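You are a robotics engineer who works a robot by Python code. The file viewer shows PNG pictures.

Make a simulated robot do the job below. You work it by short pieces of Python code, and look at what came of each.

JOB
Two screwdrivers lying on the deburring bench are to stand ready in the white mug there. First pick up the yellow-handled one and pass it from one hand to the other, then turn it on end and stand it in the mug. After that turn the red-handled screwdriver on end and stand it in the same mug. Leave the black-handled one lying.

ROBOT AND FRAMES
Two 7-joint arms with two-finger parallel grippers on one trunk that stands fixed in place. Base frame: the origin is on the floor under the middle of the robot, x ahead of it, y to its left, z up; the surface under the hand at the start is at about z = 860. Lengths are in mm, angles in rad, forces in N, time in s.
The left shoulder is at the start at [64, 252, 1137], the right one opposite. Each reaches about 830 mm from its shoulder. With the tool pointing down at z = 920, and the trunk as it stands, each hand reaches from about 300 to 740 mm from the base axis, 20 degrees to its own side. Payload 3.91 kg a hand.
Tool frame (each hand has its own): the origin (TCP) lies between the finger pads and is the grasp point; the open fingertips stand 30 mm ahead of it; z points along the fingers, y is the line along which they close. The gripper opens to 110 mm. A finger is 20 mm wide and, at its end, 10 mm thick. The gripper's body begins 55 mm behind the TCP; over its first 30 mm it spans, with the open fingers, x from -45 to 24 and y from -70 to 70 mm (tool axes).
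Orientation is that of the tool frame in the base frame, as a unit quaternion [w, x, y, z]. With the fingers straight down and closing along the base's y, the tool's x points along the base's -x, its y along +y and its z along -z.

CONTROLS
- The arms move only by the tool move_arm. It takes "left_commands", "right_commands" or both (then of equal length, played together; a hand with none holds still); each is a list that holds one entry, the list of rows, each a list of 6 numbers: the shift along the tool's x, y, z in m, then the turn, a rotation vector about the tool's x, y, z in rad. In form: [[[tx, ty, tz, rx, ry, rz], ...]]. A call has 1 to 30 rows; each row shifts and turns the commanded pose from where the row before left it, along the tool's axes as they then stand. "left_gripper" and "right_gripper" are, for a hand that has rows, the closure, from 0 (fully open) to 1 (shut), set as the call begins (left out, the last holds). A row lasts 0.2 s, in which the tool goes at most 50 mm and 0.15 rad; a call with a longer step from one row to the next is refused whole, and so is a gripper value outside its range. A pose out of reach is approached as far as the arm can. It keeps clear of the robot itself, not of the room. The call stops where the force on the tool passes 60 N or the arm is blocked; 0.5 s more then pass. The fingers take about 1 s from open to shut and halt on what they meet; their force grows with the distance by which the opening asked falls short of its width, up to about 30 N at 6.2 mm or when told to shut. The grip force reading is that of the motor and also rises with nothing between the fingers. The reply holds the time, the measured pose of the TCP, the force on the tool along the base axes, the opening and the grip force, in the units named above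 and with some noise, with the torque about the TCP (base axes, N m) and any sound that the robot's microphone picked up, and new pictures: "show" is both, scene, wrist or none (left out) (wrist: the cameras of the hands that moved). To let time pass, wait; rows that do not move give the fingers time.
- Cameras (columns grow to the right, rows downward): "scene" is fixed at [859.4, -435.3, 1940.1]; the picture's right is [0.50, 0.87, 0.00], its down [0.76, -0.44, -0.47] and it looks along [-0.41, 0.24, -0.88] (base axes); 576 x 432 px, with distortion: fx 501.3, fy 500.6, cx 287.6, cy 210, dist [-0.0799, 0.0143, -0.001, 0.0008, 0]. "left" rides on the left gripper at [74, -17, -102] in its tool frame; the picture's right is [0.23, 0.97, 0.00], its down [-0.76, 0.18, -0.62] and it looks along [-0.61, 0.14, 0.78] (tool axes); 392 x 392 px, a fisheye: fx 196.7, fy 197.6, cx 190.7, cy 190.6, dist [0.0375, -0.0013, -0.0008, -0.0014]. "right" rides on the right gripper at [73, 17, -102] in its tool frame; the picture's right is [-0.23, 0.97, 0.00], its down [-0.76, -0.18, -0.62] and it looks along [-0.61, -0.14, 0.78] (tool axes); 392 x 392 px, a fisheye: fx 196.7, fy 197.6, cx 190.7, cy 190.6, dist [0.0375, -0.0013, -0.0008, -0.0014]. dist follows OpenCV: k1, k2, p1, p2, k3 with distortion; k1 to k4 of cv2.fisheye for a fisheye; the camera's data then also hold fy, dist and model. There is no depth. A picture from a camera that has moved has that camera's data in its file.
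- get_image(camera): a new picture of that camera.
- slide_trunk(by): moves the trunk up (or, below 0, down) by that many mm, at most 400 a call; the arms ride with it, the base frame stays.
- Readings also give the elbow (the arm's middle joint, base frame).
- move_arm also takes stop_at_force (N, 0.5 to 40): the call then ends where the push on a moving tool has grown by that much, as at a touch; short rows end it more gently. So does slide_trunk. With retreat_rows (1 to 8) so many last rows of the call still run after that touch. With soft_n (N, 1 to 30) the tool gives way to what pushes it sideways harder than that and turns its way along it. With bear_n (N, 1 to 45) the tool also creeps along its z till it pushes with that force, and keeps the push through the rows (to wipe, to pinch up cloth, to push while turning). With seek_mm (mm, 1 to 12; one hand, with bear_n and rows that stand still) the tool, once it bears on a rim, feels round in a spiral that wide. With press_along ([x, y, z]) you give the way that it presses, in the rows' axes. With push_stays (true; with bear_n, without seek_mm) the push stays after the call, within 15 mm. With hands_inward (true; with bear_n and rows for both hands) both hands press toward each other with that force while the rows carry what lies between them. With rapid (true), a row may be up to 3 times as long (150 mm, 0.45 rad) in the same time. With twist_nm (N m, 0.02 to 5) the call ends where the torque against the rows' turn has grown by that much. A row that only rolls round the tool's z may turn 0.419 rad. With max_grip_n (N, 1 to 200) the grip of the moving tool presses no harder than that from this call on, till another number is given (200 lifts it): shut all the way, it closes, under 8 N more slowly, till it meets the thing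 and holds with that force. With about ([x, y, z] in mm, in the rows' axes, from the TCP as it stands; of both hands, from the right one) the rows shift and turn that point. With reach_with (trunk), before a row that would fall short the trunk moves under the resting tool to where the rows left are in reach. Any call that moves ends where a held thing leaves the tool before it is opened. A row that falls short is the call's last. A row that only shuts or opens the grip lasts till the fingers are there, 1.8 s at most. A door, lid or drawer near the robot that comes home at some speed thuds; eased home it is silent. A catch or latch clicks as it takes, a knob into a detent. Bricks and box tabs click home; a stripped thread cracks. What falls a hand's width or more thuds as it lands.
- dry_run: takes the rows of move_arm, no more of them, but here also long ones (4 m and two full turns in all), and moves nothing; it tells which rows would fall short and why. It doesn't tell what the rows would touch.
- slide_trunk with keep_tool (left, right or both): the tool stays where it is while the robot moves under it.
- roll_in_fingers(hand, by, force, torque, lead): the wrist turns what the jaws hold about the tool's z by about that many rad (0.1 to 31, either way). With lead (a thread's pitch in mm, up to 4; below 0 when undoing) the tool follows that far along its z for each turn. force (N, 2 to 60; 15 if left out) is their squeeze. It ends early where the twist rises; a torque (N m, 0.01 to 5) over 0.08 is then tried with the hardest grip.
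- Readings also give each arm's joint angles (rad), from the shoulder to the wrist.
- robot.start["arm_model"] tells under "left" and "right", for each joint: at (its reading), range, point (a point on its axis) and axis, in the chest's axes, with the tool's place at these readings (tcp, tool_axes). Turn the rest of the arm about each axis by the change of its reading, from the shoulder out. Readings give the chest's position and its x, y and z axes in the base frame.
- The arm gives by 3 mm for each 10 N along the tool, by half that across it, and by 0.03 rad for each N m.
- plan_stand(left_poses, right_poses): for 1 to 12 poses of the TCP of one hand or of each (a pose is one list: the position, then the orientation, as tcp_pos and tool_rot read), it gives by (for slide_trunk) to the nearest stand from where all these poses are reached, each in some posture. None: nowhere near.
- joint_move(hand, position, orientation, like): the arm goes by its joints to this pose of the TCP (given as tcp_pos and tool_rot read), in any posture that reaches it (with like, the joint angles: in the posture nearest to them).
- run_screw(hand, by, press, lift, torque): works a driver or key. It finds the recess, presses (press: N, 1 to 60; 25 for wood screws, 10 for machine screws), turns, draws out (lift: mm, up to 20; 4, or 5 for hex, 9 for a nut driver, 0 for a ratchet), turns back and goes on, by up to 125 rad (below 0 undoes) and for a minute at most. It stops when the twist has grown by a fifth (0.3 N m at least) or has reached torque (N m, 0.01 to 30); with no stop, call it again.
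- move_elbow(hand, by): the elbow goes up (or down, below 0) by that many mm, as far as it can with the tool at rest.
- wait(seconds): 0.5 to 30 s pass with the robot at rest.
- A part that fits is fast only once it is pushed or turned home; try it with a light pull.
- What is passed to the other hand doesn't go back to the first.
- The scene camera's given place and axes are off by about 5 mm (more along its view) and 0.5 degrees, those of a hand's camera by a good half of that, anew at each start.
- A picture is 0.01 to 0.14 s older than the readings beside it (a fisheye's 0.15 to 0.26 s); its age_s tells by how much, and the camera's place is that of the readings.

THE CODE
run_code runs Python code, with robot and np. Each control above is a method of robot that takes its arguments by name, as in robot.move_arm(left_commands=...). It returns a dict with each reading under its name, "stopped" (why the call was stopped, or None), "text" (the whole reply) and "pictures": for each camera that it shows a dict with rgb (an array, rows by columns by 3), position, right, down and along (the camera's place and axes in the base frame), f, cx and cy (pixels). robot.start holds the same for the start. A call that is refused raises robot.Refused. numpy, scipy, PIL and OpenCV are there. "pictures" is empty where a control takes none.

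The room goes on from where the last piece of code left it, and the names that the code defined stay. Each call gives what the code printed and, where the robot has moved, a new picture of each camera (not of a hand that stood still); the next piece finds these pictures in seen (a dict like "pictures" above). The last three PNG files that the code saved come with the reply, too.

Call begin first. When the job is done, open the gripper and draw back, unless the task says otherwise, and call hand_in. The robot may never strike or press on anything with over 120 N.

Request:
begin()

```text
The code runs in /workdir/runs/start0.
time_s: 0.0
left_tcp_pos: [364.8, -30.1, 1270.1]
left_tool_rot: [0.0, 0.001, 1.0, 0.0]
left_contact_force: [0.0, 0.1, -1.1]
left_moment: [-0.01, 0.01, 0.0]
left_grip_width: 110.1
left_grip_force: 0.0
left_joint angles: [2.655, 0.086, -1.293, 1.428, 2.173, -1.929, 1.541]
left_elbow: [333.6, 252.4, 1335.4]
right_tcp_pos: [335.5, -368.6, 1146.7]
right_tool_rot: [0.0, 0.0, 1.0, 0.0]
right_contact_force: [-0.1, -0.4, 0.5]
right_moment: [0.02, -0.01, 0.01]
right_grip_width: 109.8
right_grip_force: 0.0
right_joint angles: [0.562, 2.108, 0.298, 2.154, 2.231, -1.574, 0.642]
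right_elbow: [76.7, -534.8, 1316.2]
trunk travel left (down, up): [-400.0, 114.0]
chest position: [46.4, 0.2, 1146.3]
chest axes: [[0.8926, -0.0004, -0.4508], [0.0004, 1.0, 0.0], [0.4508, -0.0002, 0.8926]]
at 0 s; pictures: scene, right, left
```

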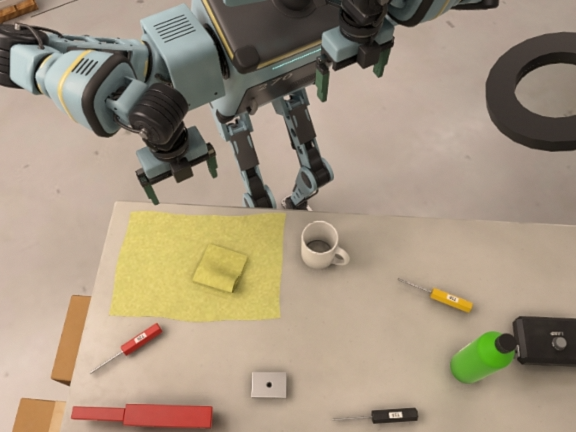

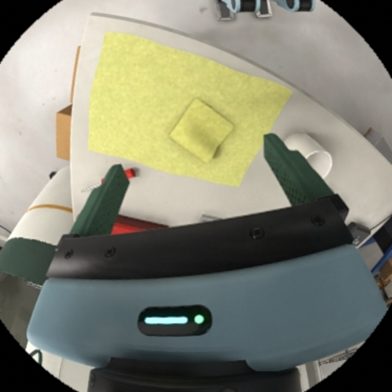

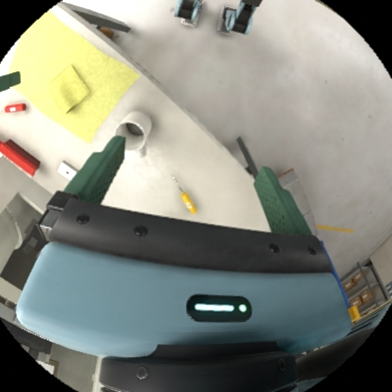

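```python
import numpy as np, cv2
from PIL import Image
s=robot.start
for k,v in s.items():
    if k not in('pictures','text'): print(k,v)
for c,p in s['pictures'].items():
    print(c,{k:v for k,v in p.items() if k!='rgb'})
im=Image.fromarray(s['pictures']['scene']['rgb']); im.resize((1728,1296),Image.BICUBIC).save('scene.png')
```

```text
stopped None
time_s 0.0
left_tcp_pos [364.8, -30.1, 1270.1]
left_tool_rot [0.0, 0.001, 1.0, 0.0]
left_contact_force [0.0, 0.1, -1.1]
left_moment [-0.01, 0.01, 0.0]
left_grip_width 110.1
left_grip_force 0.0
left_joint angles [2.655, 0.086, -1.293, 1.428, 2.173, -1.929, 1.541]
left_elbow [333.6, 252.4, 1335.4]
right_tcp_pos [335.5, -368.6, 1146.7]
right_tool_rot [0.0, 0.0, 1.0, 0.0]
right_contact_force [-0.1, -0.4, 0.5]
right_moment [0.02, -0.01, 0.01]
right_grip_width 109.8
right_grip_force 0.0
right_joint angles [0.562, 2.108, 0.298, 2.154, 2.231, -1.574, 0.642]
right_elbow [76.7, -534.8, 1316.2]
trunk travel left (down, up) [-400.0, 114.0]
chest position [46.4, 0.2, 1146.3]
chest axes [[0.8926, -0.0004, -0.4508], [0.0004, 1.0, 0.0], [0.4508, -0.0002, 0.8926]]
arm_model {'left': {'at': [2.65482, 0.08622, -1.29399, 1.42768, 2.17363, -1.92859, 1.54147], 'range': [[-1.15192, 2.96706], [-0.40143, 2.56563], [-2.56563, 2.56563], [0.03491, 2.51327], [-2.86234, 2.86234], [-2.00713, 2.00713], [-3.00197, 3.00197]], 'point': [[20.0, 182.0, 0.0], [20.0, 252.0, 0.0], [66.5, 260.6, 87.9], [169.0, 251.9, 299.1], [170.5, 166.6, 356.3], [142.5, -29.0, 424.1], [167.3, -29.0, 375.0]], 'axis': [[0.0, -1.0, 0.0], [-0.8839, 0.0, 0.4678], [-0.466, -0.0862, -0.8806], [0.8612, -0.2723, -0.4291], [0.1342, 0.9363, -0.3247], [-0.892, -0.0285, -0.4511], [-0.4512, 0.0, 0.8924]], 'slides': [False, False, False, False, False, False, False], 'tcp': [228.2, -29.0, 254.6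], 'tool_axes': [[-0.8924, 0.0008, -0.4512], [0.0007, 1.0, 0.0003], [0.4512, 0.0, -0.8924]]}, 'right': {'at': [0.56235, 2.10836, 0.29845, 2.15443, 2.23053, -1.57446, 0.64228], 'range': [[-1.15192, 2.96706], [-0.40143, 2.56563], [-2.56563, 2.56563], [0.03491, 2.51327], [-2.86234, 2.86234], [-2.00713, 2.00713], [-3.00197, 3.00197]], 'point': [[20.0, -182.0, 0.0], [20.0, -252.0, 0.0], [-7.2, -337.8, 43.2], [-50.6, -533.4, 165.8], [23.8, -493.5, 224.5], [172.7, -368.4, 300.7], [197.5, -368.4, 251.7]], 'axis': [[0.0, -1.0, 0.0], [-0.846, 0.0, -0.5331], [-0.2729, -0.859, 0.4331], [-0.6864, 0.4893, 0.5379], [0.7129, 0.5989, 0.3649], [0.5342, -0.8008, 0.2708], [0.4517, -0.0004, -0.8922]], 'slides': [False, False, False, False, False, False, False], 'tcp': [258.5, -368.5, 131.2], 'tool_axes': [[-0.8922, 0.0002, -0.4517], [0.0004, 1.0, -0.0002], [0.4517, -0.0004, -0.8922]]}}
scene {'position': array([ 859.4, -435.3, 1940.1]), 'right': array([0.4982, 0.8671, 0.    ]), 'down': array([ 0.7642, -0.4391, -0.4725]), 'along': array([-0.4097,  0.2354, -0.8813]), 'f': 501.3, 'cx': 287.6, 'cy': 210.0, 'fy': 500.6, 'dist': array([-0.0799,  0.0143, -0.001 ,  0.0008,  0.    ]), 'model': 'radial', 'age_s': 0.083}
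right {'position': array([ 262. , -351.9, 1248. ]), 'right': array([ 2.288e-01,  9.735e-01, -1.000e-04]), 'down': array([ 0.7608, -0.1787,  0.6239]), 'along': array([ 0.6074, -0.1429, -0.7815]), 'f': 196.7, 'cx': 190.7, 'cy': 190.6, 'fy': 197.6, 'dist': array([ 0.0375, -0.0013, -0.0008, -0.0014]), 'model': 'fisheye', 'age_s': 0.232}
left {'position': array([ 291. ,  -44.8, 1373.2]), 'right': array([-2.267e-01,  9.740e-01,  1.000e-04]), 'down': array([0.7615, 0.1771, 0.6235]), 'along': array([ 0.6072,  0.1414, -0.7819]), 'f': 196.7, 'cx': 190.7, 'cy': 190.6, 'fy': 197.6, 'dist': array([ 0.0375, -0.0013, -0.0008, -0.0014]), 'model': 'fisheye', 'age_s': 0.217}
at 0 s; pictures: scene.png
```

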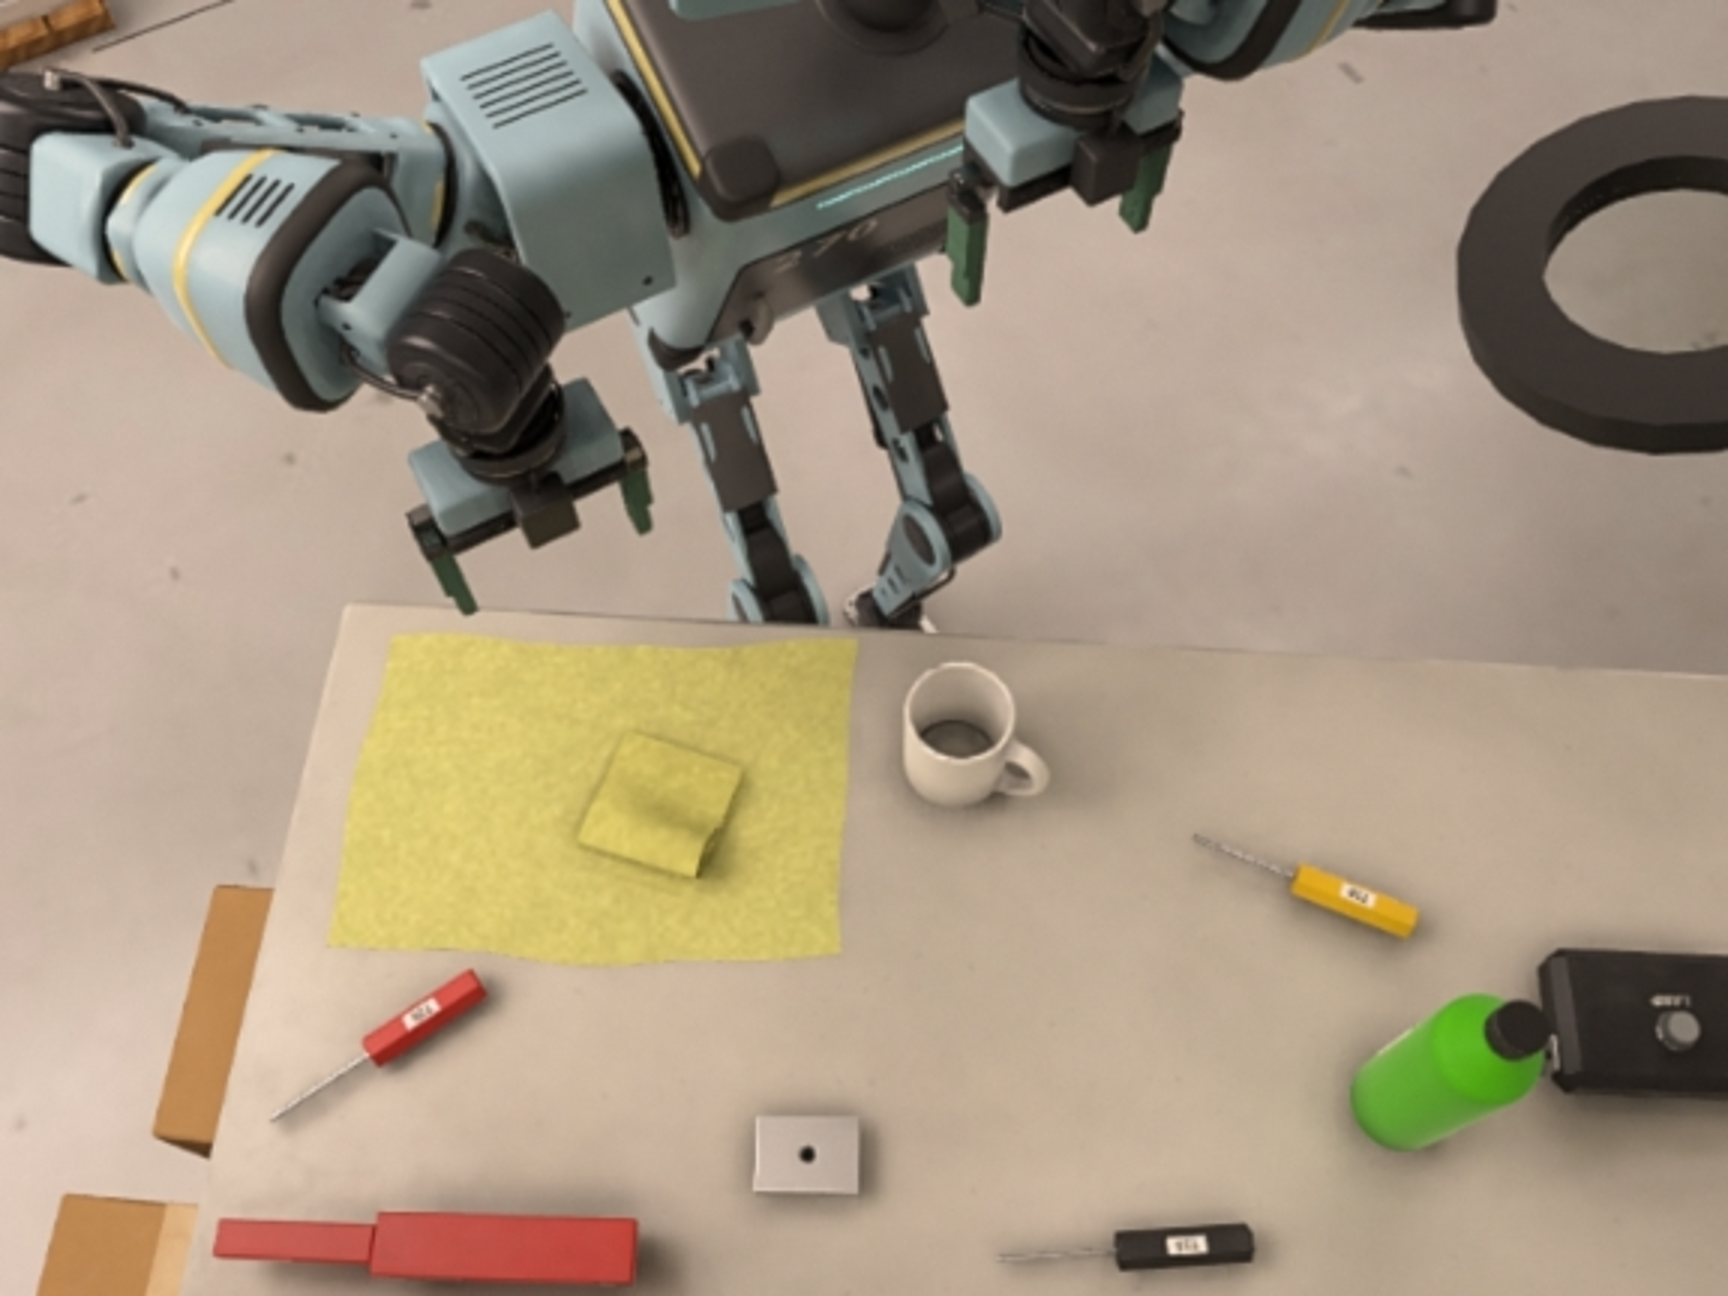

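```python
from scipy.spatial.transform import Rotation as Rot
np.set_printoptions(precision=2,suppress=True,linewidth=150)
def K(p): return np.array([[p['f'],0,p['cx']],[0,p['fy'],p['cy']],[0,0,1.]])
def ray(p,u,v):
    pt=np.array([[[u,v]]],float)
    if p['model']=='fisheye':
        x=(u-p['cx'])/p['f']; y=(v-p['cy'])/p['fy']; td=np.hypot(x,y); k=p['dist']; t=td
        for i in range(20): t=td/(1+k[0]*t**2+k[1]*t**4+k[2]*t**6+k[3]*t**8)
        d=np.array([x/td*np.sin(t),y/td*np.sin(t),np.cos(t)])
    else:
        n=cv2.undistortPoints(pt,K(p),np.array(p['dist']))[0,0]; d=np.array([n[0],n[1],1])
    w=d[0]*p['right']+d[1]*p['down']+d[2]*p['along']
    return w/np.linalg.norm(w)
def onz(p,u,v,z):
    d=ray(p,u,v); return p['position']+d*(z-p['position'][2])/d[2]
def proj(p,X):
    X=np.array(X,float)-p['position']; c=np.array([X@p['right'],X@p['down'],X@p['along']])
    k=p['dist']
    if p['model']=='fisheye':
        r=np.hypot(c[0],c[1]); t=np.arctan2(r,c[2]); td=t*(1+k[0]*t**2+k[1]*t**4+k[2]*t**6+k[3]*t**8)
        return np.array([p['cx']+p['f']*td*c[0]/r,p['cy']+p['fy']*td*c[1]/r])
    return cv2.projectPoints(c[None],np.zeros(3),np.zeros(3),K(p),np.array(k))[0][0,0]
def tri(obs):
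    A=np.zeros((3,3));b=np.zeros(3)
    for p,u,v in obs:
        d=ray(p,u,v);M=np.eye(3)-np.outer(d,d);A+=M;b+=M@p['position']
    X=np.linalg.solve(A,b)
    return X,[proj(p,X)-[u,v] for p,u,v in obs]
def crop(p,box,k,name):
    im=Image.fromarray(p['rgb']).crop(box); im=im.resize((im.width*k,im.height*k),Image.BICUBIC); im.save(name)
S0=s['pictures']; sc=S0['scene']
def sp(u,v): return ((u+.5)/3-.5,(v+.5)/3-.5)
for n,(u,v,z) in dict(ytip=(1195,837,866),yneck=(1297,878,872),yend=(1413,920,872),rtip=(272,1119,866),rneck=(372,1052,872),rend=(480,982,872),mugrim=(959,711,955),mugbot=(952,760,860),bottle=(1400,1100,860),cap=(1517,1027,1060),box1=(1545,960,920),edge1=(345,605,860),edge2=(1727,677,860),blk=(1185,1246,872),file=(500,1246,880)).items():
    print(n,onz(sc,*sp(u,v),z))
crop(S0['left'],(0,0,392,392),3,'l.png');crop(S0['right'],(0,0,392,392),3,'r.png')
```

```text
ytip [639.25 -19.11 866.  ]
yneck [705.69  25.85 872.  ]
yend [775.81  80.89 872.  ]
rtip [ 491.02 -703.93  866.  ]
rneck [ 483.57 -622.47  872.  ]
rend [ 474.69 -534.34  872.  ]
mugrim [ 492.73 -145.24  955.  ]
mugbot [ 490.65 -144.12  860.  ]
bottle [874.32  -5.74 860.  ]
cap [ 874.19    2.15 1060.  ]
box1 [850.51 120.35 920.  ]
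edge1 [ 121.32 -508.56  860.  ]
edge2 [748.26 446.47 860.  ]
blk [ 876.42 -196.97  872.  ]
file [ 649.68 -594.59  880.  ]
at 0 s; pictures: l.png, r.png
```

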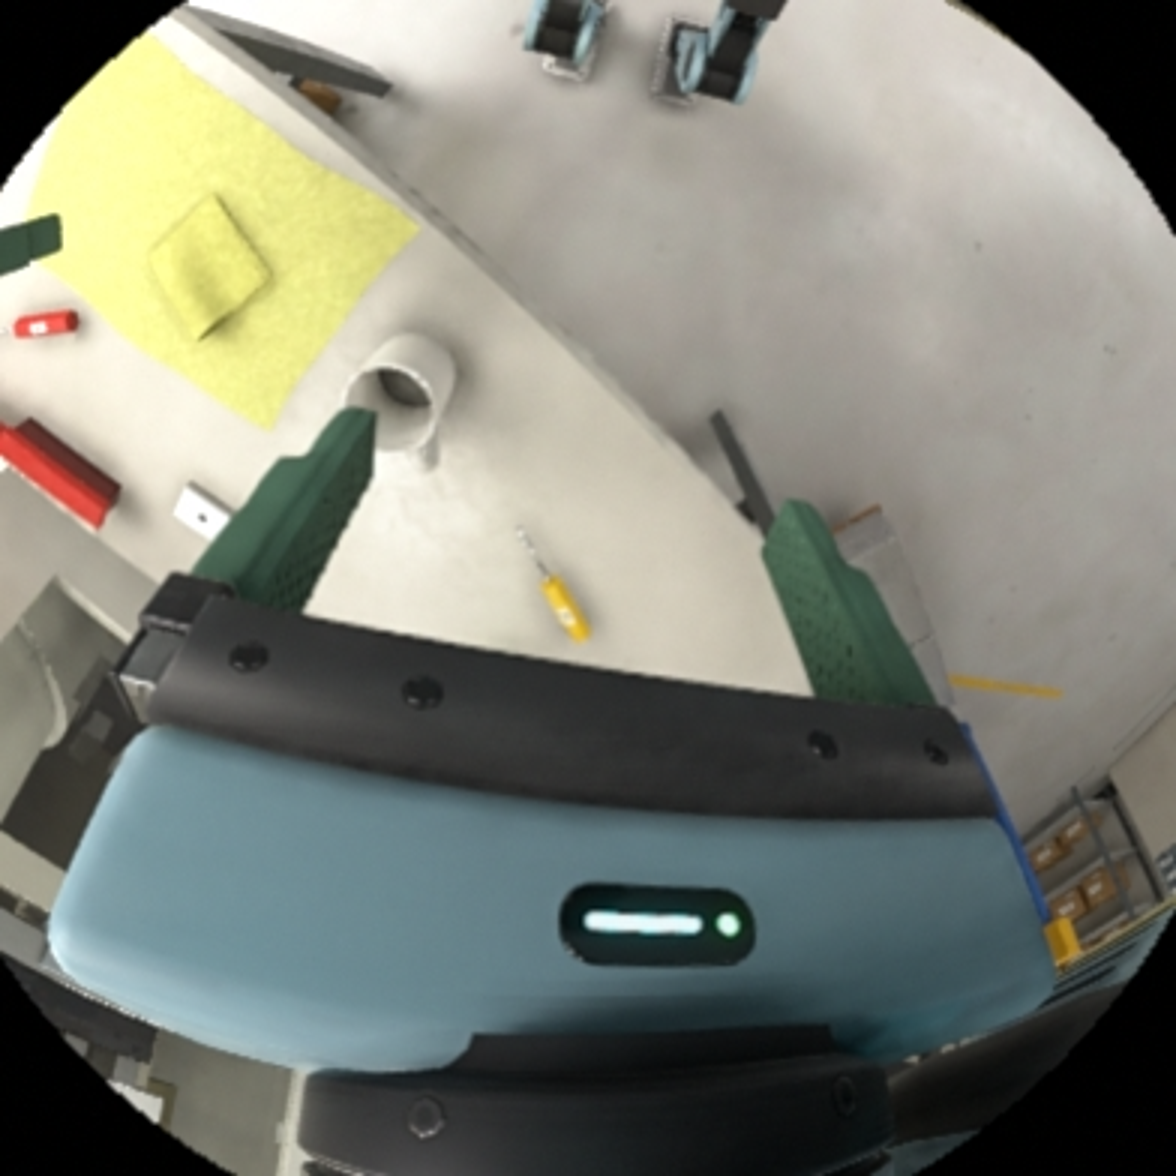

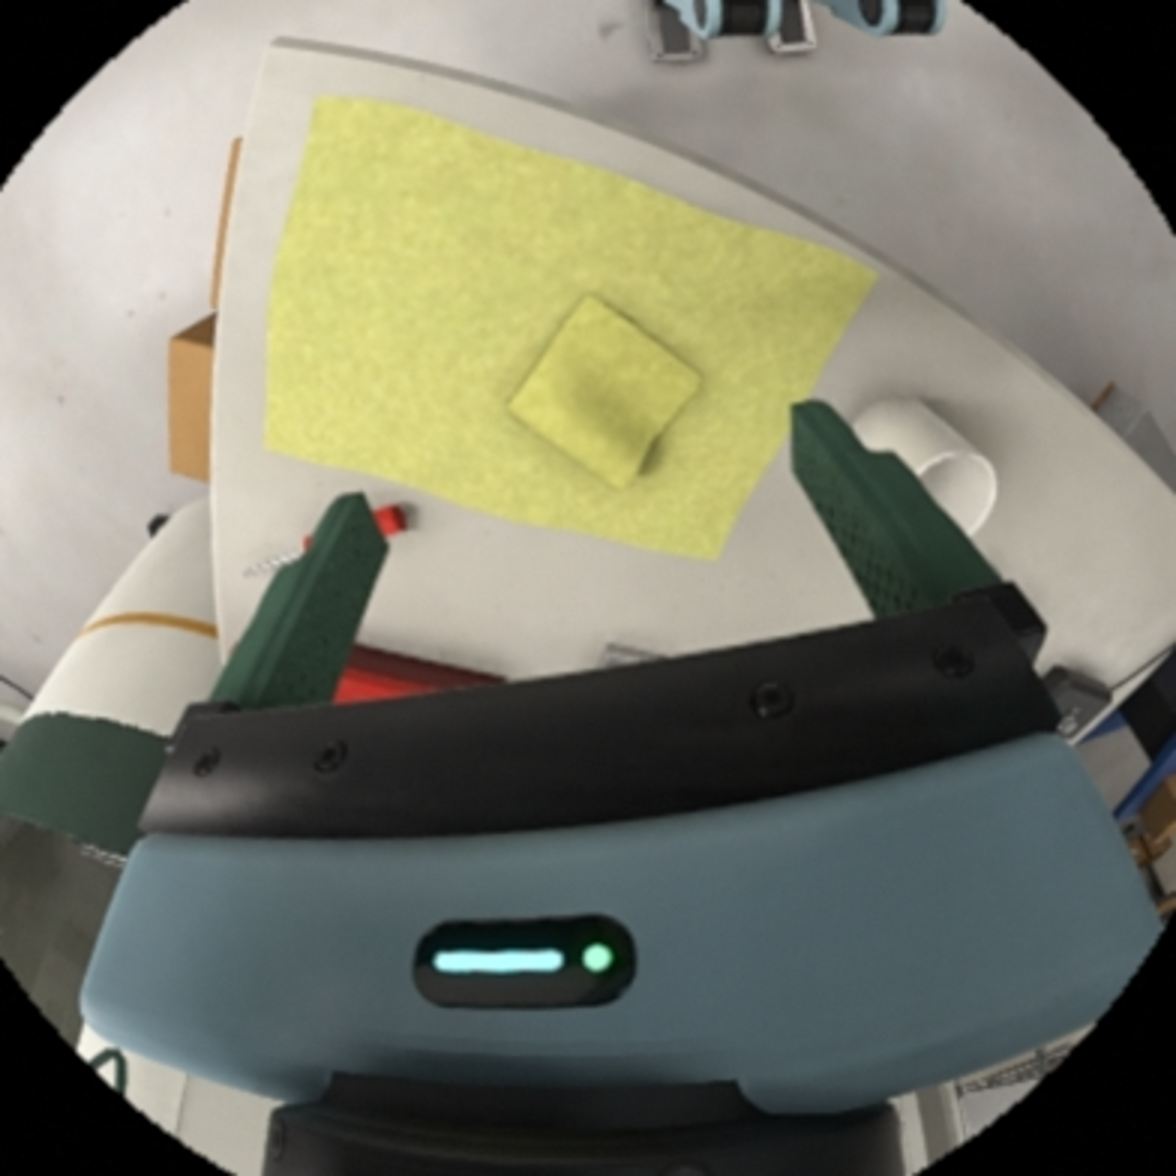

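```python
st=dict(s)
def upd(r):
    for k,v in r.items():
        if k not in('pictures',): st[k]=v
    return r
def q2R(q): return Rot.from_quat([q[1],q[2],q[3],q[0]]).as_matrix()
def R2q(R):
    q=Rot.from_matrix(R).as_quat(); return [q[3],q[0],q[1],q[2]]
def pose(h): return np.array(st[h+'_tcp_pos'],float),q2R(st[h+'_tool_rot'])
def frame(z,x):
    z=np.array(z,float);z/=np.linalg.norm(z);x=np.array(x,float);x=x-z*(x@z);x/=np.linalg.norm(x)
    return np.column_stack([x,np.cross(z,x),z])
def dirn(a): a=np.radians(a); return np.array([np.cos(a),np.sin(a),0])
def down(a): return frame([0,0,-1],dirn(a))
def mkrows(p0,R0,p1,R1,ds=30,da=0.1,n=None):
    rv=Rot.from_matrix(R0.T@R1).as_rotvec(); d=np.array(p1,float)-p0
    if n is None: n=max(1,int(np.ceil(max(np.linalg.norm(d)/ds,np.linalg.norm(rv)/da))))
    rows=[];R=R0
    for i in range(n):
        rows.append([float(x) for x in list(R.T@d/n/1000)+list(rv/n)]); R=R@Rot.from_rotvec(rv/n).as_matrix()
    return rows
def path(h,wps,**k):
    p,R=pose(h);rows=[]
    for p1,R1 in wps:
        rows+=mkrows(p,R,p1,R1,**k);p,R=np.array(p1,float),R1
    return rows
def rep(h):
    p,R=pose(h)
    print(h,'t',st['time_s'],'p',p,'x',R[:,0].round(3),'z',R[:,2].round(3),'F',st[h+'_contact_force'],'M',st[h+'_moment'],'w',st[h+'_grip_width'],'gf',st[h+'_grip_force'],'\n   q',st[h+'_joint angles'],'elb',st[h+'_elbow'],'stopped',st['stopped'])
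    for l in st['text'].split('\n'):
        if not l.startswith(('left_','right_','time_s','trunk travel','chest')): print('   >',l)
def go(h,wps,ds=30,da=0.1,grip=None,**kw):
    rows=path(h,wps,ds=ds,da=da)
    for i in range(0,len(rows),30):
        a={h+'_commands':[rows[i:i+30]]}
        if grip is not None: a[h+'_gripper']=grip
        r=upd(robot.move_arm(**a,**kw))
        if r['stopped']: break
    rep(h); return r
def dry(h,wps,ds=60,da=0.2):
    r=robot.dry_run(**{h+'_commands':[path(h,wps,ds=ds,da=da)]}); print(r['text']); return r
def P(p,R): return [float(x) for x in list(p)+R2q(R)]
pick=(np.array([720,37,893.]),down(216))
print(robot.plan_stand(left_poses=[P(*pick)])['text'])
dry('left',[([690,15,1100],down(216)),([720,37,980],down(216)),pick])
dry('left',[([500,50,1100],down(180)),([500,50,1100],down(90))])
dry('right',[([500,-150,1080],frame([0,1,0],[0,0,1])),([500,-10,1080],frame([0,1,0],[0,0,1]))])
```

```text
by: None
left hand would fall short: row 6, 7, 8, 9, 10, 11, 12 (row 6: the arm would meet the robot's body; short by 25.0 mm and 0.035 rad; no clear posture reaches the last pose from here; with reach_with the robot looks for a place from which the rows are in reach)
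every row is in reach
right hand would fall short: row 10, 11, 12, 13, 14 (row 10: joint 1, 5 at its end (1 is at the shoulder); short by 19.0 mm and 0.14 rad; another posture of the arm reaches the last pose; with reach_with the robot looks for a place from which the rows are in reach)
at 0 s; pictures: scene
```

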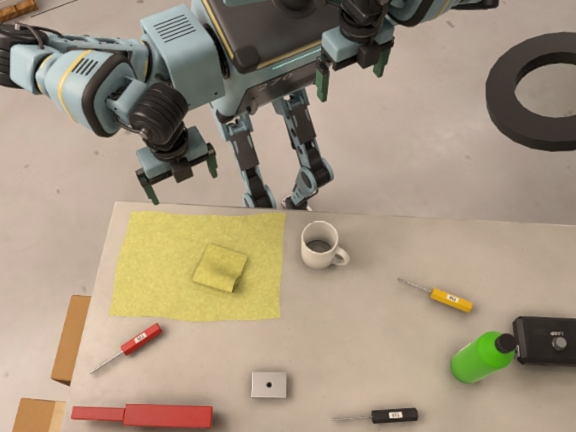

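```python
def tilt(xa,t,lean):  # fingers lean by t deg toward heading 'lean'
    t=np.radians(t); z=np.array([0,0,-np.cos(t)])+np.sin(t)*dirn(lean); return frame(z,dirn(xa))
for xa in (216,36):
  for t in (10,20,30,40):
    R=tilt(xa,t,36); g=np.array([720,37,872.])-R[:,2]*20
    print(xa,t,robot.plan_stand(left_poses=[P(g,R)])['text'])
AM=s['arm_model']
def fkc(h,q):
    m=AM[h];R=np.eye(3);t=np.zeros(3);pts=[]
    for i in range(7):
        a=np.array(m['axis'][i]);a=a/np.linalg.norm(a);c=np.array(m['point'][i])
        pts.append(R@c+t)
        Ri=Rot.from_rotvec(a*(q[i]-m['at'][i])).as_matrix()
        t=t+R@(c-Ri@c);R=R@Ri
    return R@np.array(m['tcp'])+t,R@np.array(m['tool_axes']).T,pts
def fk(h,q,ch=None):
    cp,C=ch if ch is not None else (np.array(st['chest position']),np.array(st['chest axes']).T)
    p,R,pts=fkc(h,q);return cp+C@p,C@R,[cp+C@x for x in pts]
for h in('left','right'):
    p,R,pts=fk(h,st[h+'_joint angles']);print(p,R,np.array(pts))
```

```text
216 10 by: None
216 20 by: None
216 30 by: None
216 40 by: -200.0
36 10 by: None
36 20 by: None
36 30 by: None
36 40 by: -200.0
[ 364.65  -28.99 1270.9 ] [[-1.  0.  0.]
 [ 0.  1. -0.]
 [-0. -0. -1.]] [[  64.32  182.19 1137.28]
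 [  64.35  252.19 1137.28]
 [ 145.48  260.73 1194.8 ]
 [ 332.13  251.91 1337.16]
 [ 359.12  166.59 1387.59]
 [ 364.39  -28.98 1460.83]
 [ 364.45  -28.98 1405.83]]
[ 336.23 -368.42 1146.71] [[-1.  0.  0.]
 [ 0.  1.  0.]
 [-0.  0. -1.]] [[  64.18 -181.81 1137.28]
 [  64.15 -251.81 1137.28]
 [  59.33 -337.62 1188.08]
 [  75.84 -533.28 1316.99]
 [ 168.76 -493.48 1335.82]
 [ 336.14 -368.55 1336.69]
 [ 336.16 -368.48 1281.77]]
at 0 s; pictures: scene
```

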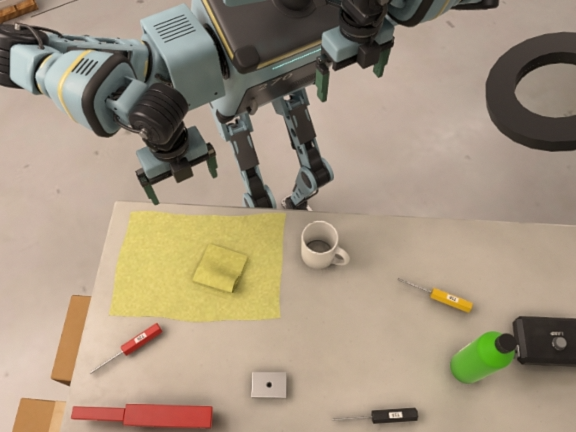

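```python
import time
t0=time.time()
def ps(h,poses): 
    return robot.plan_stand(**{h+'_poses':[P(*x) for x in poses]})['text']
for h,leans in (('left',(36,10,-20)),('right',(36,))):
  for lean in leans:
    for t in (10,20,30,40,50):
        R=tilt(216,t,lean); g=np.array([720,37,872.])-R[:,2]*20
        print(h,lean,t,ps(h,[(g,R)]))
print('mug left',ps('left',[([492,-145,1020],down(180))]),ps('left',[([492,-145,1120],down(180))]))
print('mug left horiz',ps('left',[([492,-145,1000],frame(dirn(-45),[0,0,1]))]))
print('mug right',ps('right',[([492,-145,1020],down(180)),([492,-145,1120],down(180))]))
print(time.time()-t0)
```

```text
left 36 10 by: None
left 36 20 by: None
left 36 30 by: None
left 36 40 by: -200.0
left 36 50 by: -200.0
left 10 10 by: None
left 10 20 by: -200.0
left 10 30 by: -200.0
left 10 40 by: -200.0
left 10 50 by: -200.0
left -20 10 by: None
left -20 20 by: -200.0
left -20 30 by: -200.0
left -20 40 by: -200.0
left -20 50 by: -100.0
right 36 10 by: None
right 36 20 by: None
right 36 30 by: -200.0
right 36 40 by: -200.0
right 36 50 by: -200.0
mug left by: None by: None
mug left horiz by: 0.0
mug right by: 0.0
5.327866792678833
at 0 s; pictures: scene
```

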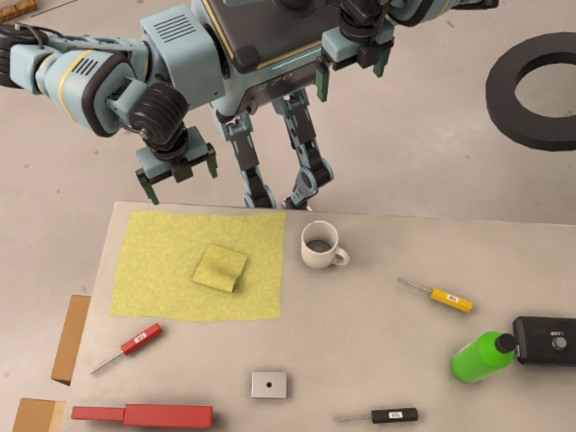

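```python
r=upd(robot.slide_trunk(by=-100)); print(r['text'])
```

```text
time_s: 1.8
left_tcp_pos: [363.7, -29.0, 1171.5]
left_tool_rot: [0.001, 0.0, 1.0, -0.001]
left_contact_force: [0.0, 0.4, 0.0]
left_moment: [0.01, 0.0, 0.02]
left_grip_width: 110.1
left_grip_force: 0.0
left_joint angles: [2.677, 0.058, -1.14, 1.485, 2.103, -2.012, 1.667]
left_elbow: [365.1, 243.9, 1215.3]
right_tcp_pos: [335.9, -367.6, 1046.8]
right_tool_rot: [0.001, 0.0, 1.0, 0.0]
right_contact_force: [-0.6, 0.1, 0.4]
right_moment: [-0.03, 0.0, -0.01]
right_grip_width: 109.8
right_grip_force: 0.0
right_joint angles: [0.744, 2.051, 0.291, 2.204, 2.22, -1.621, 0.686]
right_elbow: [82.2, -542.6, 1203.0]
trunk travel left (down, up): [-300.0, 214.0]
chest position: [63.8, -0.1, 1049.7]
chest axes: [[0.8329, -0.0001, -0.5534], [0.0, 1.0, -0.0001], [0.5534, 0.0001, 0.8329]]
at 2 s; pictures: scene, right, left
```

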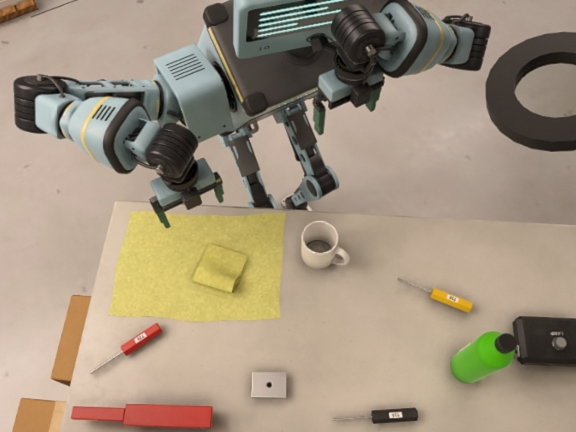

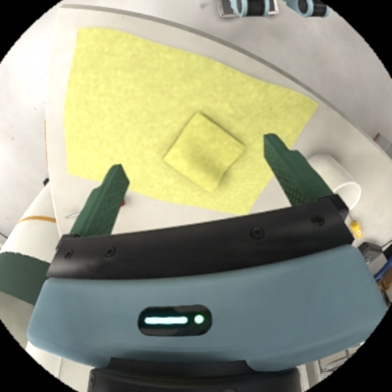

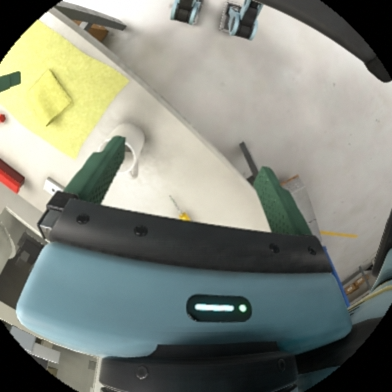

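```python
for xa in (216,):
 for lean,t in ((36,30),(36,40),(36,50),(20,30),(20,40),(10,20),(10,30),(0,30)):
    R=tilt(xa,t,lean); g=np.array([720,37,872.])-R[:,2]*20
    print(xa,lean,t,end=': '); dry('left',[([500,50,1100],tilt(200,15,10)),(g-R[:,2]*80+[0,0,20],R),(g,R)])
```

```text
216 36 30: every row is in reach
216 36 40: every row is in reach
216 36 50: every row is in reach
216 20 30: every row is in reach
216 20 40: every row is in reach
216 10 20: every row is in reach
216 10 30: every row is in reach
216 0 30: every row is in reach
at 2 s; pictures: scene
```

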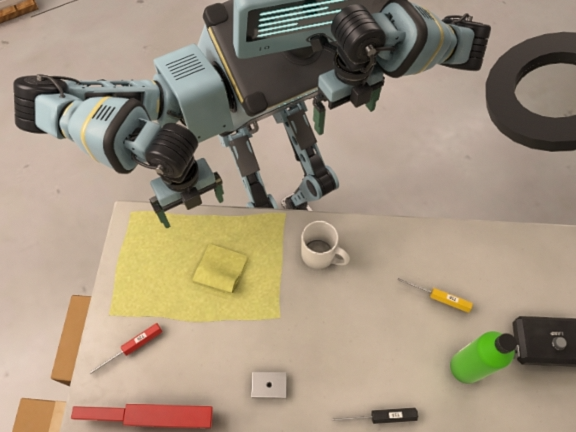

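```python
for lean,t in ((36,0),(36,10),(36,20)):
    R=tilt(216,t,lean); g=np.array([720,37,872.])-R[:,2]*20
    print(lean,t,end=': '); dry('left',[([500,50,1100],tilt(200,15,10)),(g-R[:,2]*80+[0,0,20],R),(g,R)])
r=go('left',[([500,20,1100],tilt(200,0,10))])
V1=robot.get_image(camera='left')['pictures']['left']
crop(V1,(0,0,392,260),4,'l.png')
```

```text
36 0: left hand would fall short: row 7, 8, 9, 10 (row 7: the arm is stretched; short by 6.0 mm and 0.017 rad; no clear posture reaches the last pose from here; it does with the tool turned by [-0.087, -0.524, 0.0] rad about the base axes; with reach_with the robot looks for a place from which the rows are in reach)
36 10: left hand would fall short: row 7, 8, 9 (row 7: the arm is stretched; short by 29.0 mm and 0.035 rad; no clear posture reaches the last pose from here; it does with the tool turned by [-0.419, -0.297, -0.087] rad about the base axes; with reach_with the robot looks for a place from which the rows are in reach)
36 20: left hand would fall short: row 7 (row 7: the arm would meet the robot's body; short by 4.0 mm and 0.0 rad; another posture of the arm reaches the last pose; with reach_with the robot looks for a place from which the rows are in reach)
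left t 3.6 p [ 500.8   21.8 1099.4] x [-0.94 -0.34  0.  ] z [-0. -0. -1.] F [1.0, 1.3, 0.4] M [-0.01, 0.03, 0.02] w 110.1 gf 0.0 
   q [2.604, 0.187, -1.433, 1.325, 1.962, -1.876, 1.581] elb [380.2, 286.7, 1185.7] stopped None
   > left joints allow a turn about the tool's z of: [4.538, -1.571]
at 4 s; pictures: scene, left, l.png
```

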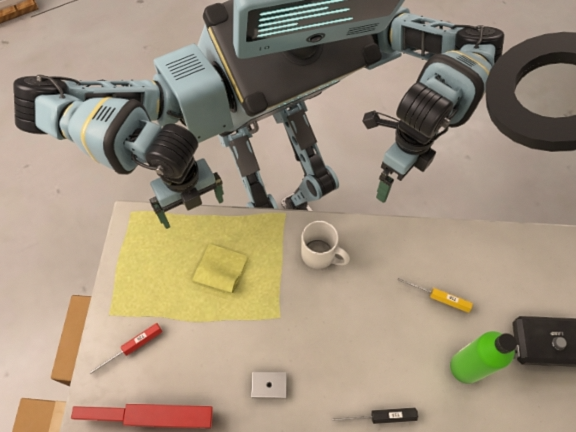

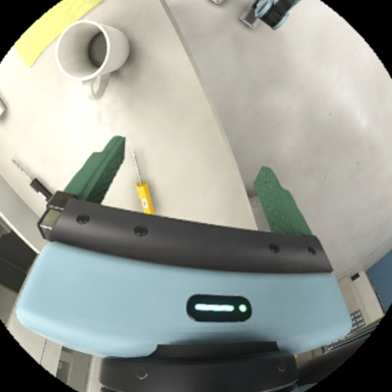

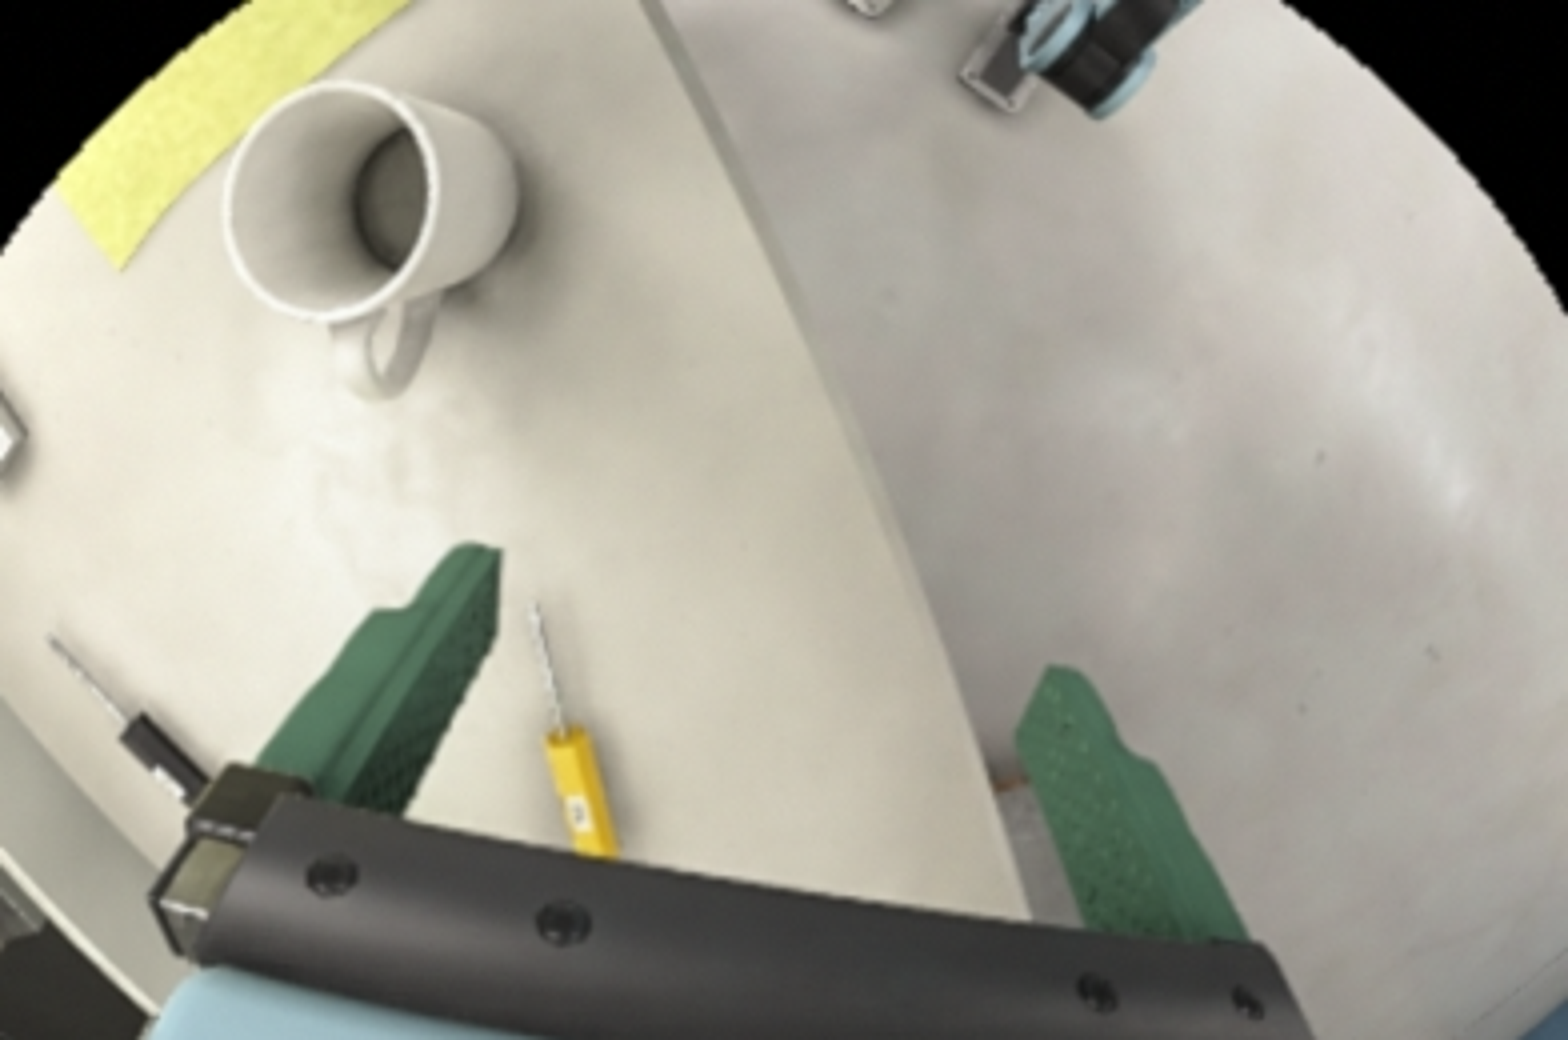

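```python
R=tilt(216,30,36); g=np.array([720,37,872.])-R[:,2]*20
r=go('left',[(g-R[:,2]*80+[0,0,20],R)],ds=25)
robot.wait(seconds=0.5)
V2=robot.get_image(camera='left')['pictures']['left']
crop(V2,(80,40,320,260),6,'l.png')
print(st['chest position'])
```

```text
left t 6.0 p [678.9   8.  978. ] x [-0.7  -0.51 -0.5 ] z [ 0.41  0.29 -0.87] F [-0.1, -0.5, 0.3] M [-0.02, 0.01, 0.02] w 110.1 gf 0.2 
   q [2.443, -0.134, -1.778, 0.813, 1.421, -1.578, 1.543] elb [396.3, 180.4, 1126.3] stopped None
   > left joints allow a turn about the tool's z of: [4.538, -1.396]
[63.7, -0.1, 1050.1]
at 6 s; pictures: scene, left, l.png
```

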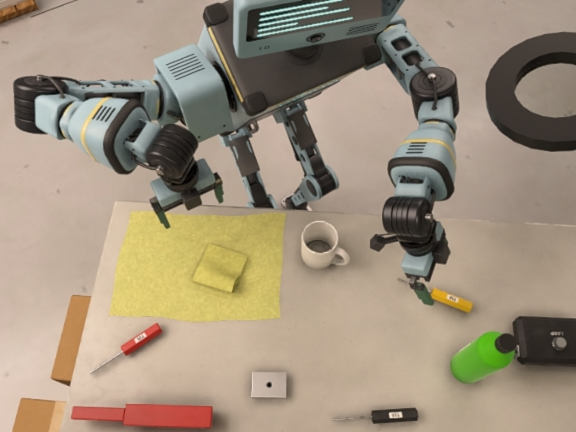

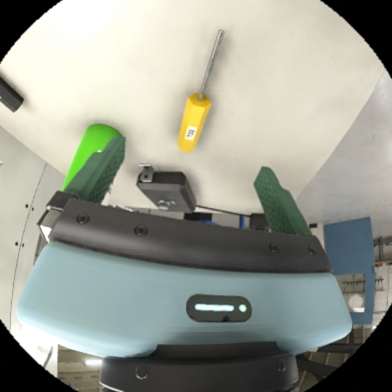

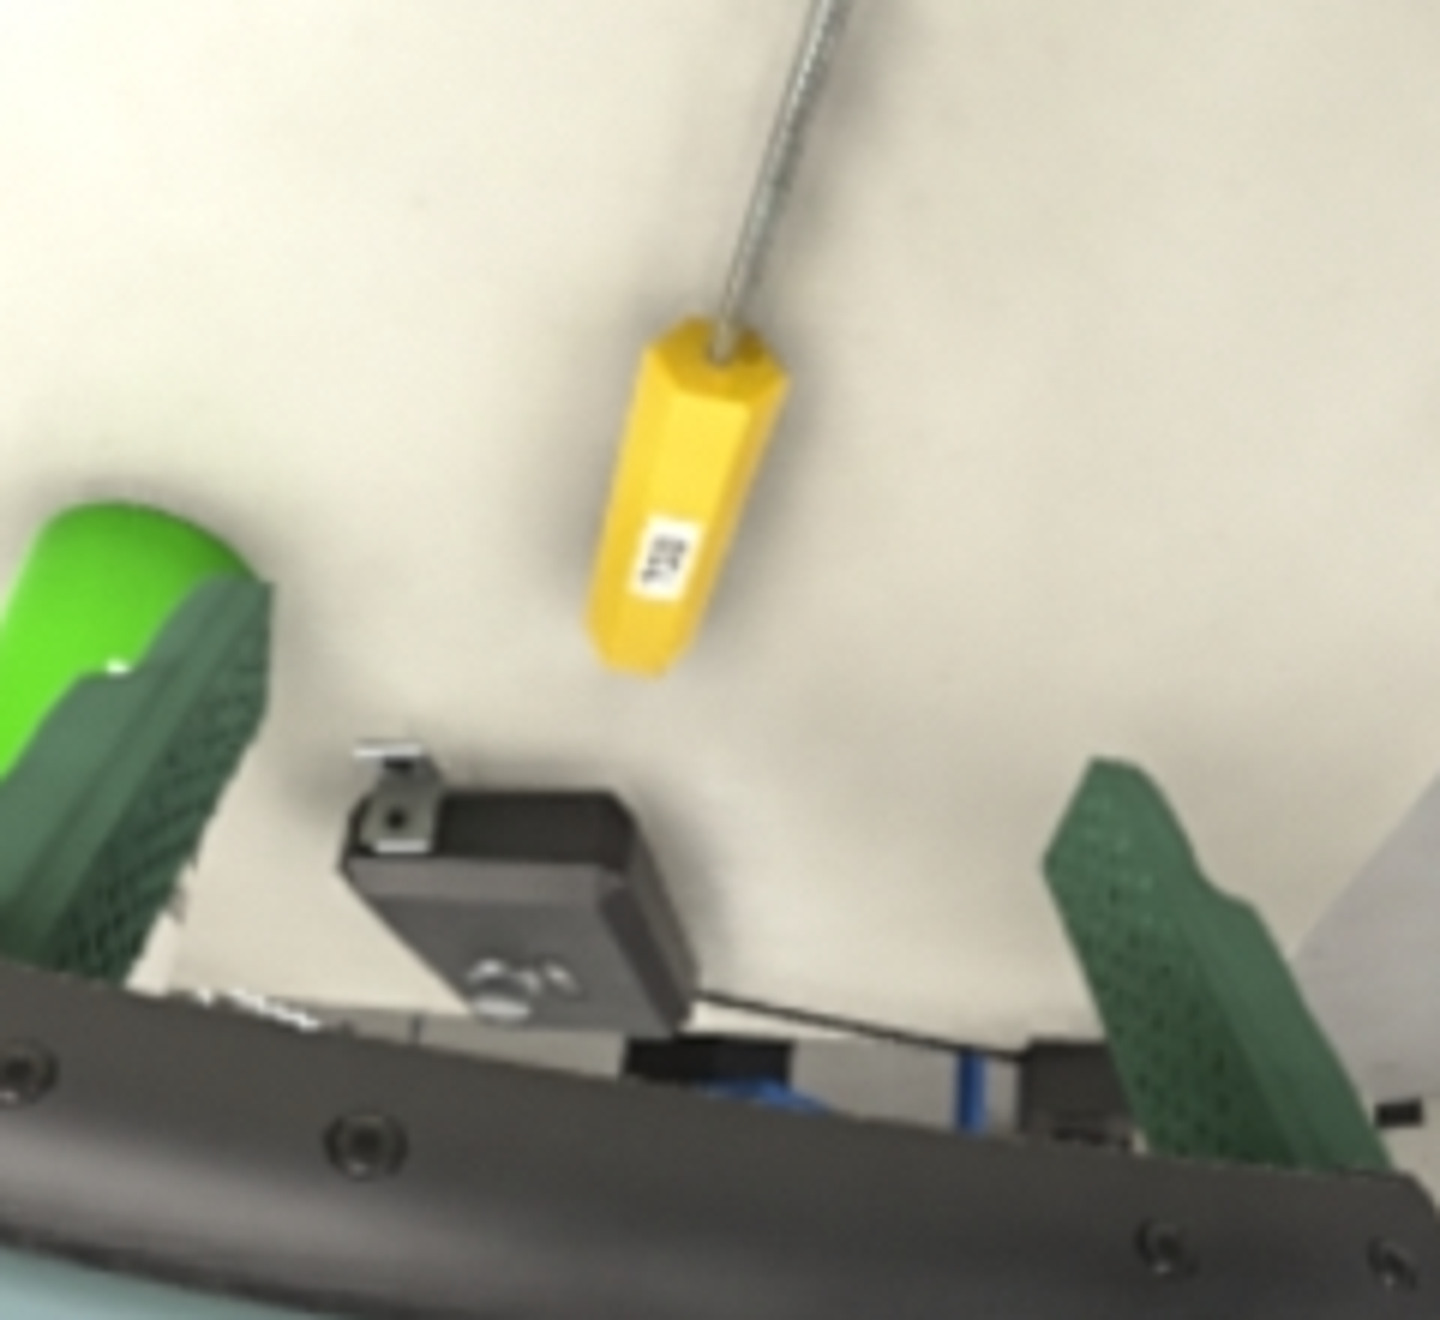

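```python
def cp(u,v,box,k): return (box[0]+(u+.5)/k-.5,box[1]+(v+.5)/k-.5)
b2=(80,40);b1=(0,0)
print('neck',tri([(V2,*cp(719,358,b2,6)),(V1,*cp(565,738,b1,4)),(sc,*sp(1297,878))]))
print('tip',tri([(V2,221.5,30.5),(V1,*cp(535,603,b1,4)),(sc,*sp(1195,837))]))
for z in (870,872,874):
  for n,(u,v,dz) in dict(neck=(719,358,0),nl=(645,350,0),nr=(789,378,0),el=(587,625,0),er=(693,637,0),tl=(672,393,11),tr=(748,403,11),etl=(612,670,11),etr=(662,678,11)).items():
    print(z,n,onz(V2,*cp(u,v,b2,6),z+dz))
  print('tip',onz(V2,221.5,30.5,z))
from scipy.optimize import least_squares
rim1=[cp(u,v,b1,4) for u,v in [(229,210),(245,140),(285,98),(335,84),(390,100),(422,140),(433,195),(420,250),(385,295),(325,317),(270,300),(240,265)]]
rims=[sp(u,v) for u,v in [(907,715),(915,685),(935,668),(960,664),(990,674),(1009,697),(1012,720),(1002,745),(980,758),(955,760),(930,752),(912,735)]]
def res(x):
    return [np.hypot(*(onz(V1,u,v,x[2])[:2]-x[:2]))-x[3] for u,v in rim1]+[np.hypot(*(onz(sc,u,v,x[2])[:2]-x[:2]))-x[3] for u,v in rims]
o=least_squares(res,[492,-145,955,36]);print('mug',o.x,np.round(o.fun,1))
```

```text
neck (array([704.46,  28.09, 866.13]), [array([-0.9 ,  0.47]), array([ 0.37, -0.16]), array([-0.19, -0.09])])
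tip (array([638.96, -19.56, 865.79]), [array([-0.17,  0.72]), array([ 0.09, -0.07]), array([-0.24,  0.01])])
870 neck [700.75  25.76 870.  ]
870 nl [709.94  16.59 870.  ]
870 nr [693.72  36.55 870.  ]
870 el [779.33  69.7  870.  ]
870 er [761.53  87.4  870.  ]
870 tl [705.24  20.3  881.  ]
870 tr [696.31  29.6  881.  ]
870 etl [774.88  75.81 881.  ]
870 etr [767.27  84.72 881.  ]
tip [637.43 -21.36 870.  ]
872 neck [699.46  24.53 872.  ]
872 nl [708.54  15.47 872.  ]
872 nr [692.52  35.18 872.  ]
872 el [777.05  67.92 872.  ]
872 er [759.48  85.4  872.  ]
872 tl [703.8   19.05 883.  ]
872 tr [694.98  28.23 883.  ]
872 etl [772.5   73.81 883.  ]
872 etr [764.99  82.61 883.  ]
tip [636.93 -22.01 872.  ]
874 neck [698.17  23.3  874.  ]
874 nl [707.13  14.36 874.  ]
874 nr [691.31  33.82 874.  ]
874 el [774.78  66.14 874.  ]
874 er [757.43  83.4  874.  ]
874 tl [702.35  17.8  885.  ]
874 tr [693.66  26.86 885.  ]
874 etl [770.12  71.82 885.  ]
874 etr [762.71  80.5  885.  ]
tip [636.43 -22.65 874.  ]
mug [ 492.93 -144.41  952.5    38.25] [-1.6 -0.4 -0.2 -0.9 -0.9 -1.1 -0.8 -0.3  0.2  0.1  0.  -0.3  0.2  0.7  1.6  1.   0.3 -0.1 -0.2  1.   0.3 -0.3  0.3  1.2]
at 6 s; pictures: none, as the robot has not moved
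```

```python
ya=37.5; yneck=np.array([702.5,27,869.]); u=dirn(ya)
R=tilt(180+ya,22,ya); c=yneck+u*19
g=c-R[:,2]*24
print(g)
dry('left',[(g+[0,0,35]-u*10,R),(g,R),(g-[0,0,5],R)],ds=20)
```

```text
[710.44  33.09 891.25]
every row is in reach
at 6 s; pictures: scene
```

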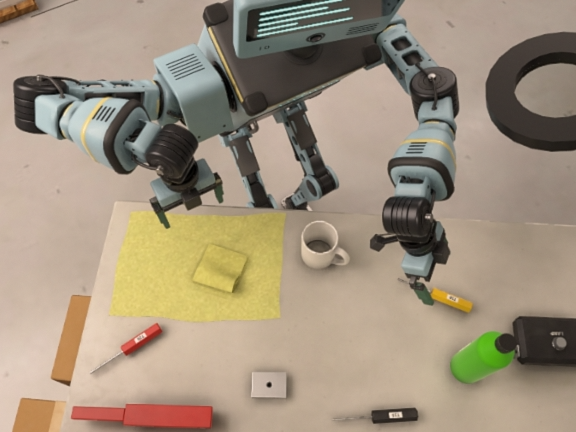

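```python
r=go('left',[(g+[0,0,35]-u*10,R)],ds=12,grip=0.52)
upd(robot.wait(seconds=0.6));rep('left');print(st['chest position'])
V3=robot.get_image(camera='left')['pictures']['left']
crop(V3,(80,0,320,240),6,'l.png')
```

```text
left t 8.1 p [702.1  26.1 926.5] x [-0.73 -0.56 -0.38] z [ 0.3   0.23 -0.92] F [-0.9, 0.1, -0.9] M [0.01, 0.01, 0.0] w 53.1 gf 0.2 
   q [2.32, -0.168, -1.742, 0.586, 1.438, -1.532, 1.403] elb [402.5, 165.3, 1086.4] stopped None
   > left joints allow a turn about the tool's z of: [4.363, -1.571]
left t 8.7 p [702.2  26.4 926.8] x [-0.73 -0.56 -0.38] z [ 0.3   0.23 -0.92] F [0.4, 0.1, 0.1] M [-0.01, -0.02, 0.0] w 53.1 gf 0.0 
   q [2.32, -0.168, -1.742, 0.588, 1.438, -1.532, 1.403] elb [402.5, 165.3, 1086.4] stopped None
[64.0, -0.2, 1050.0]
at 9 s; pictures: scene, left, l.png
```

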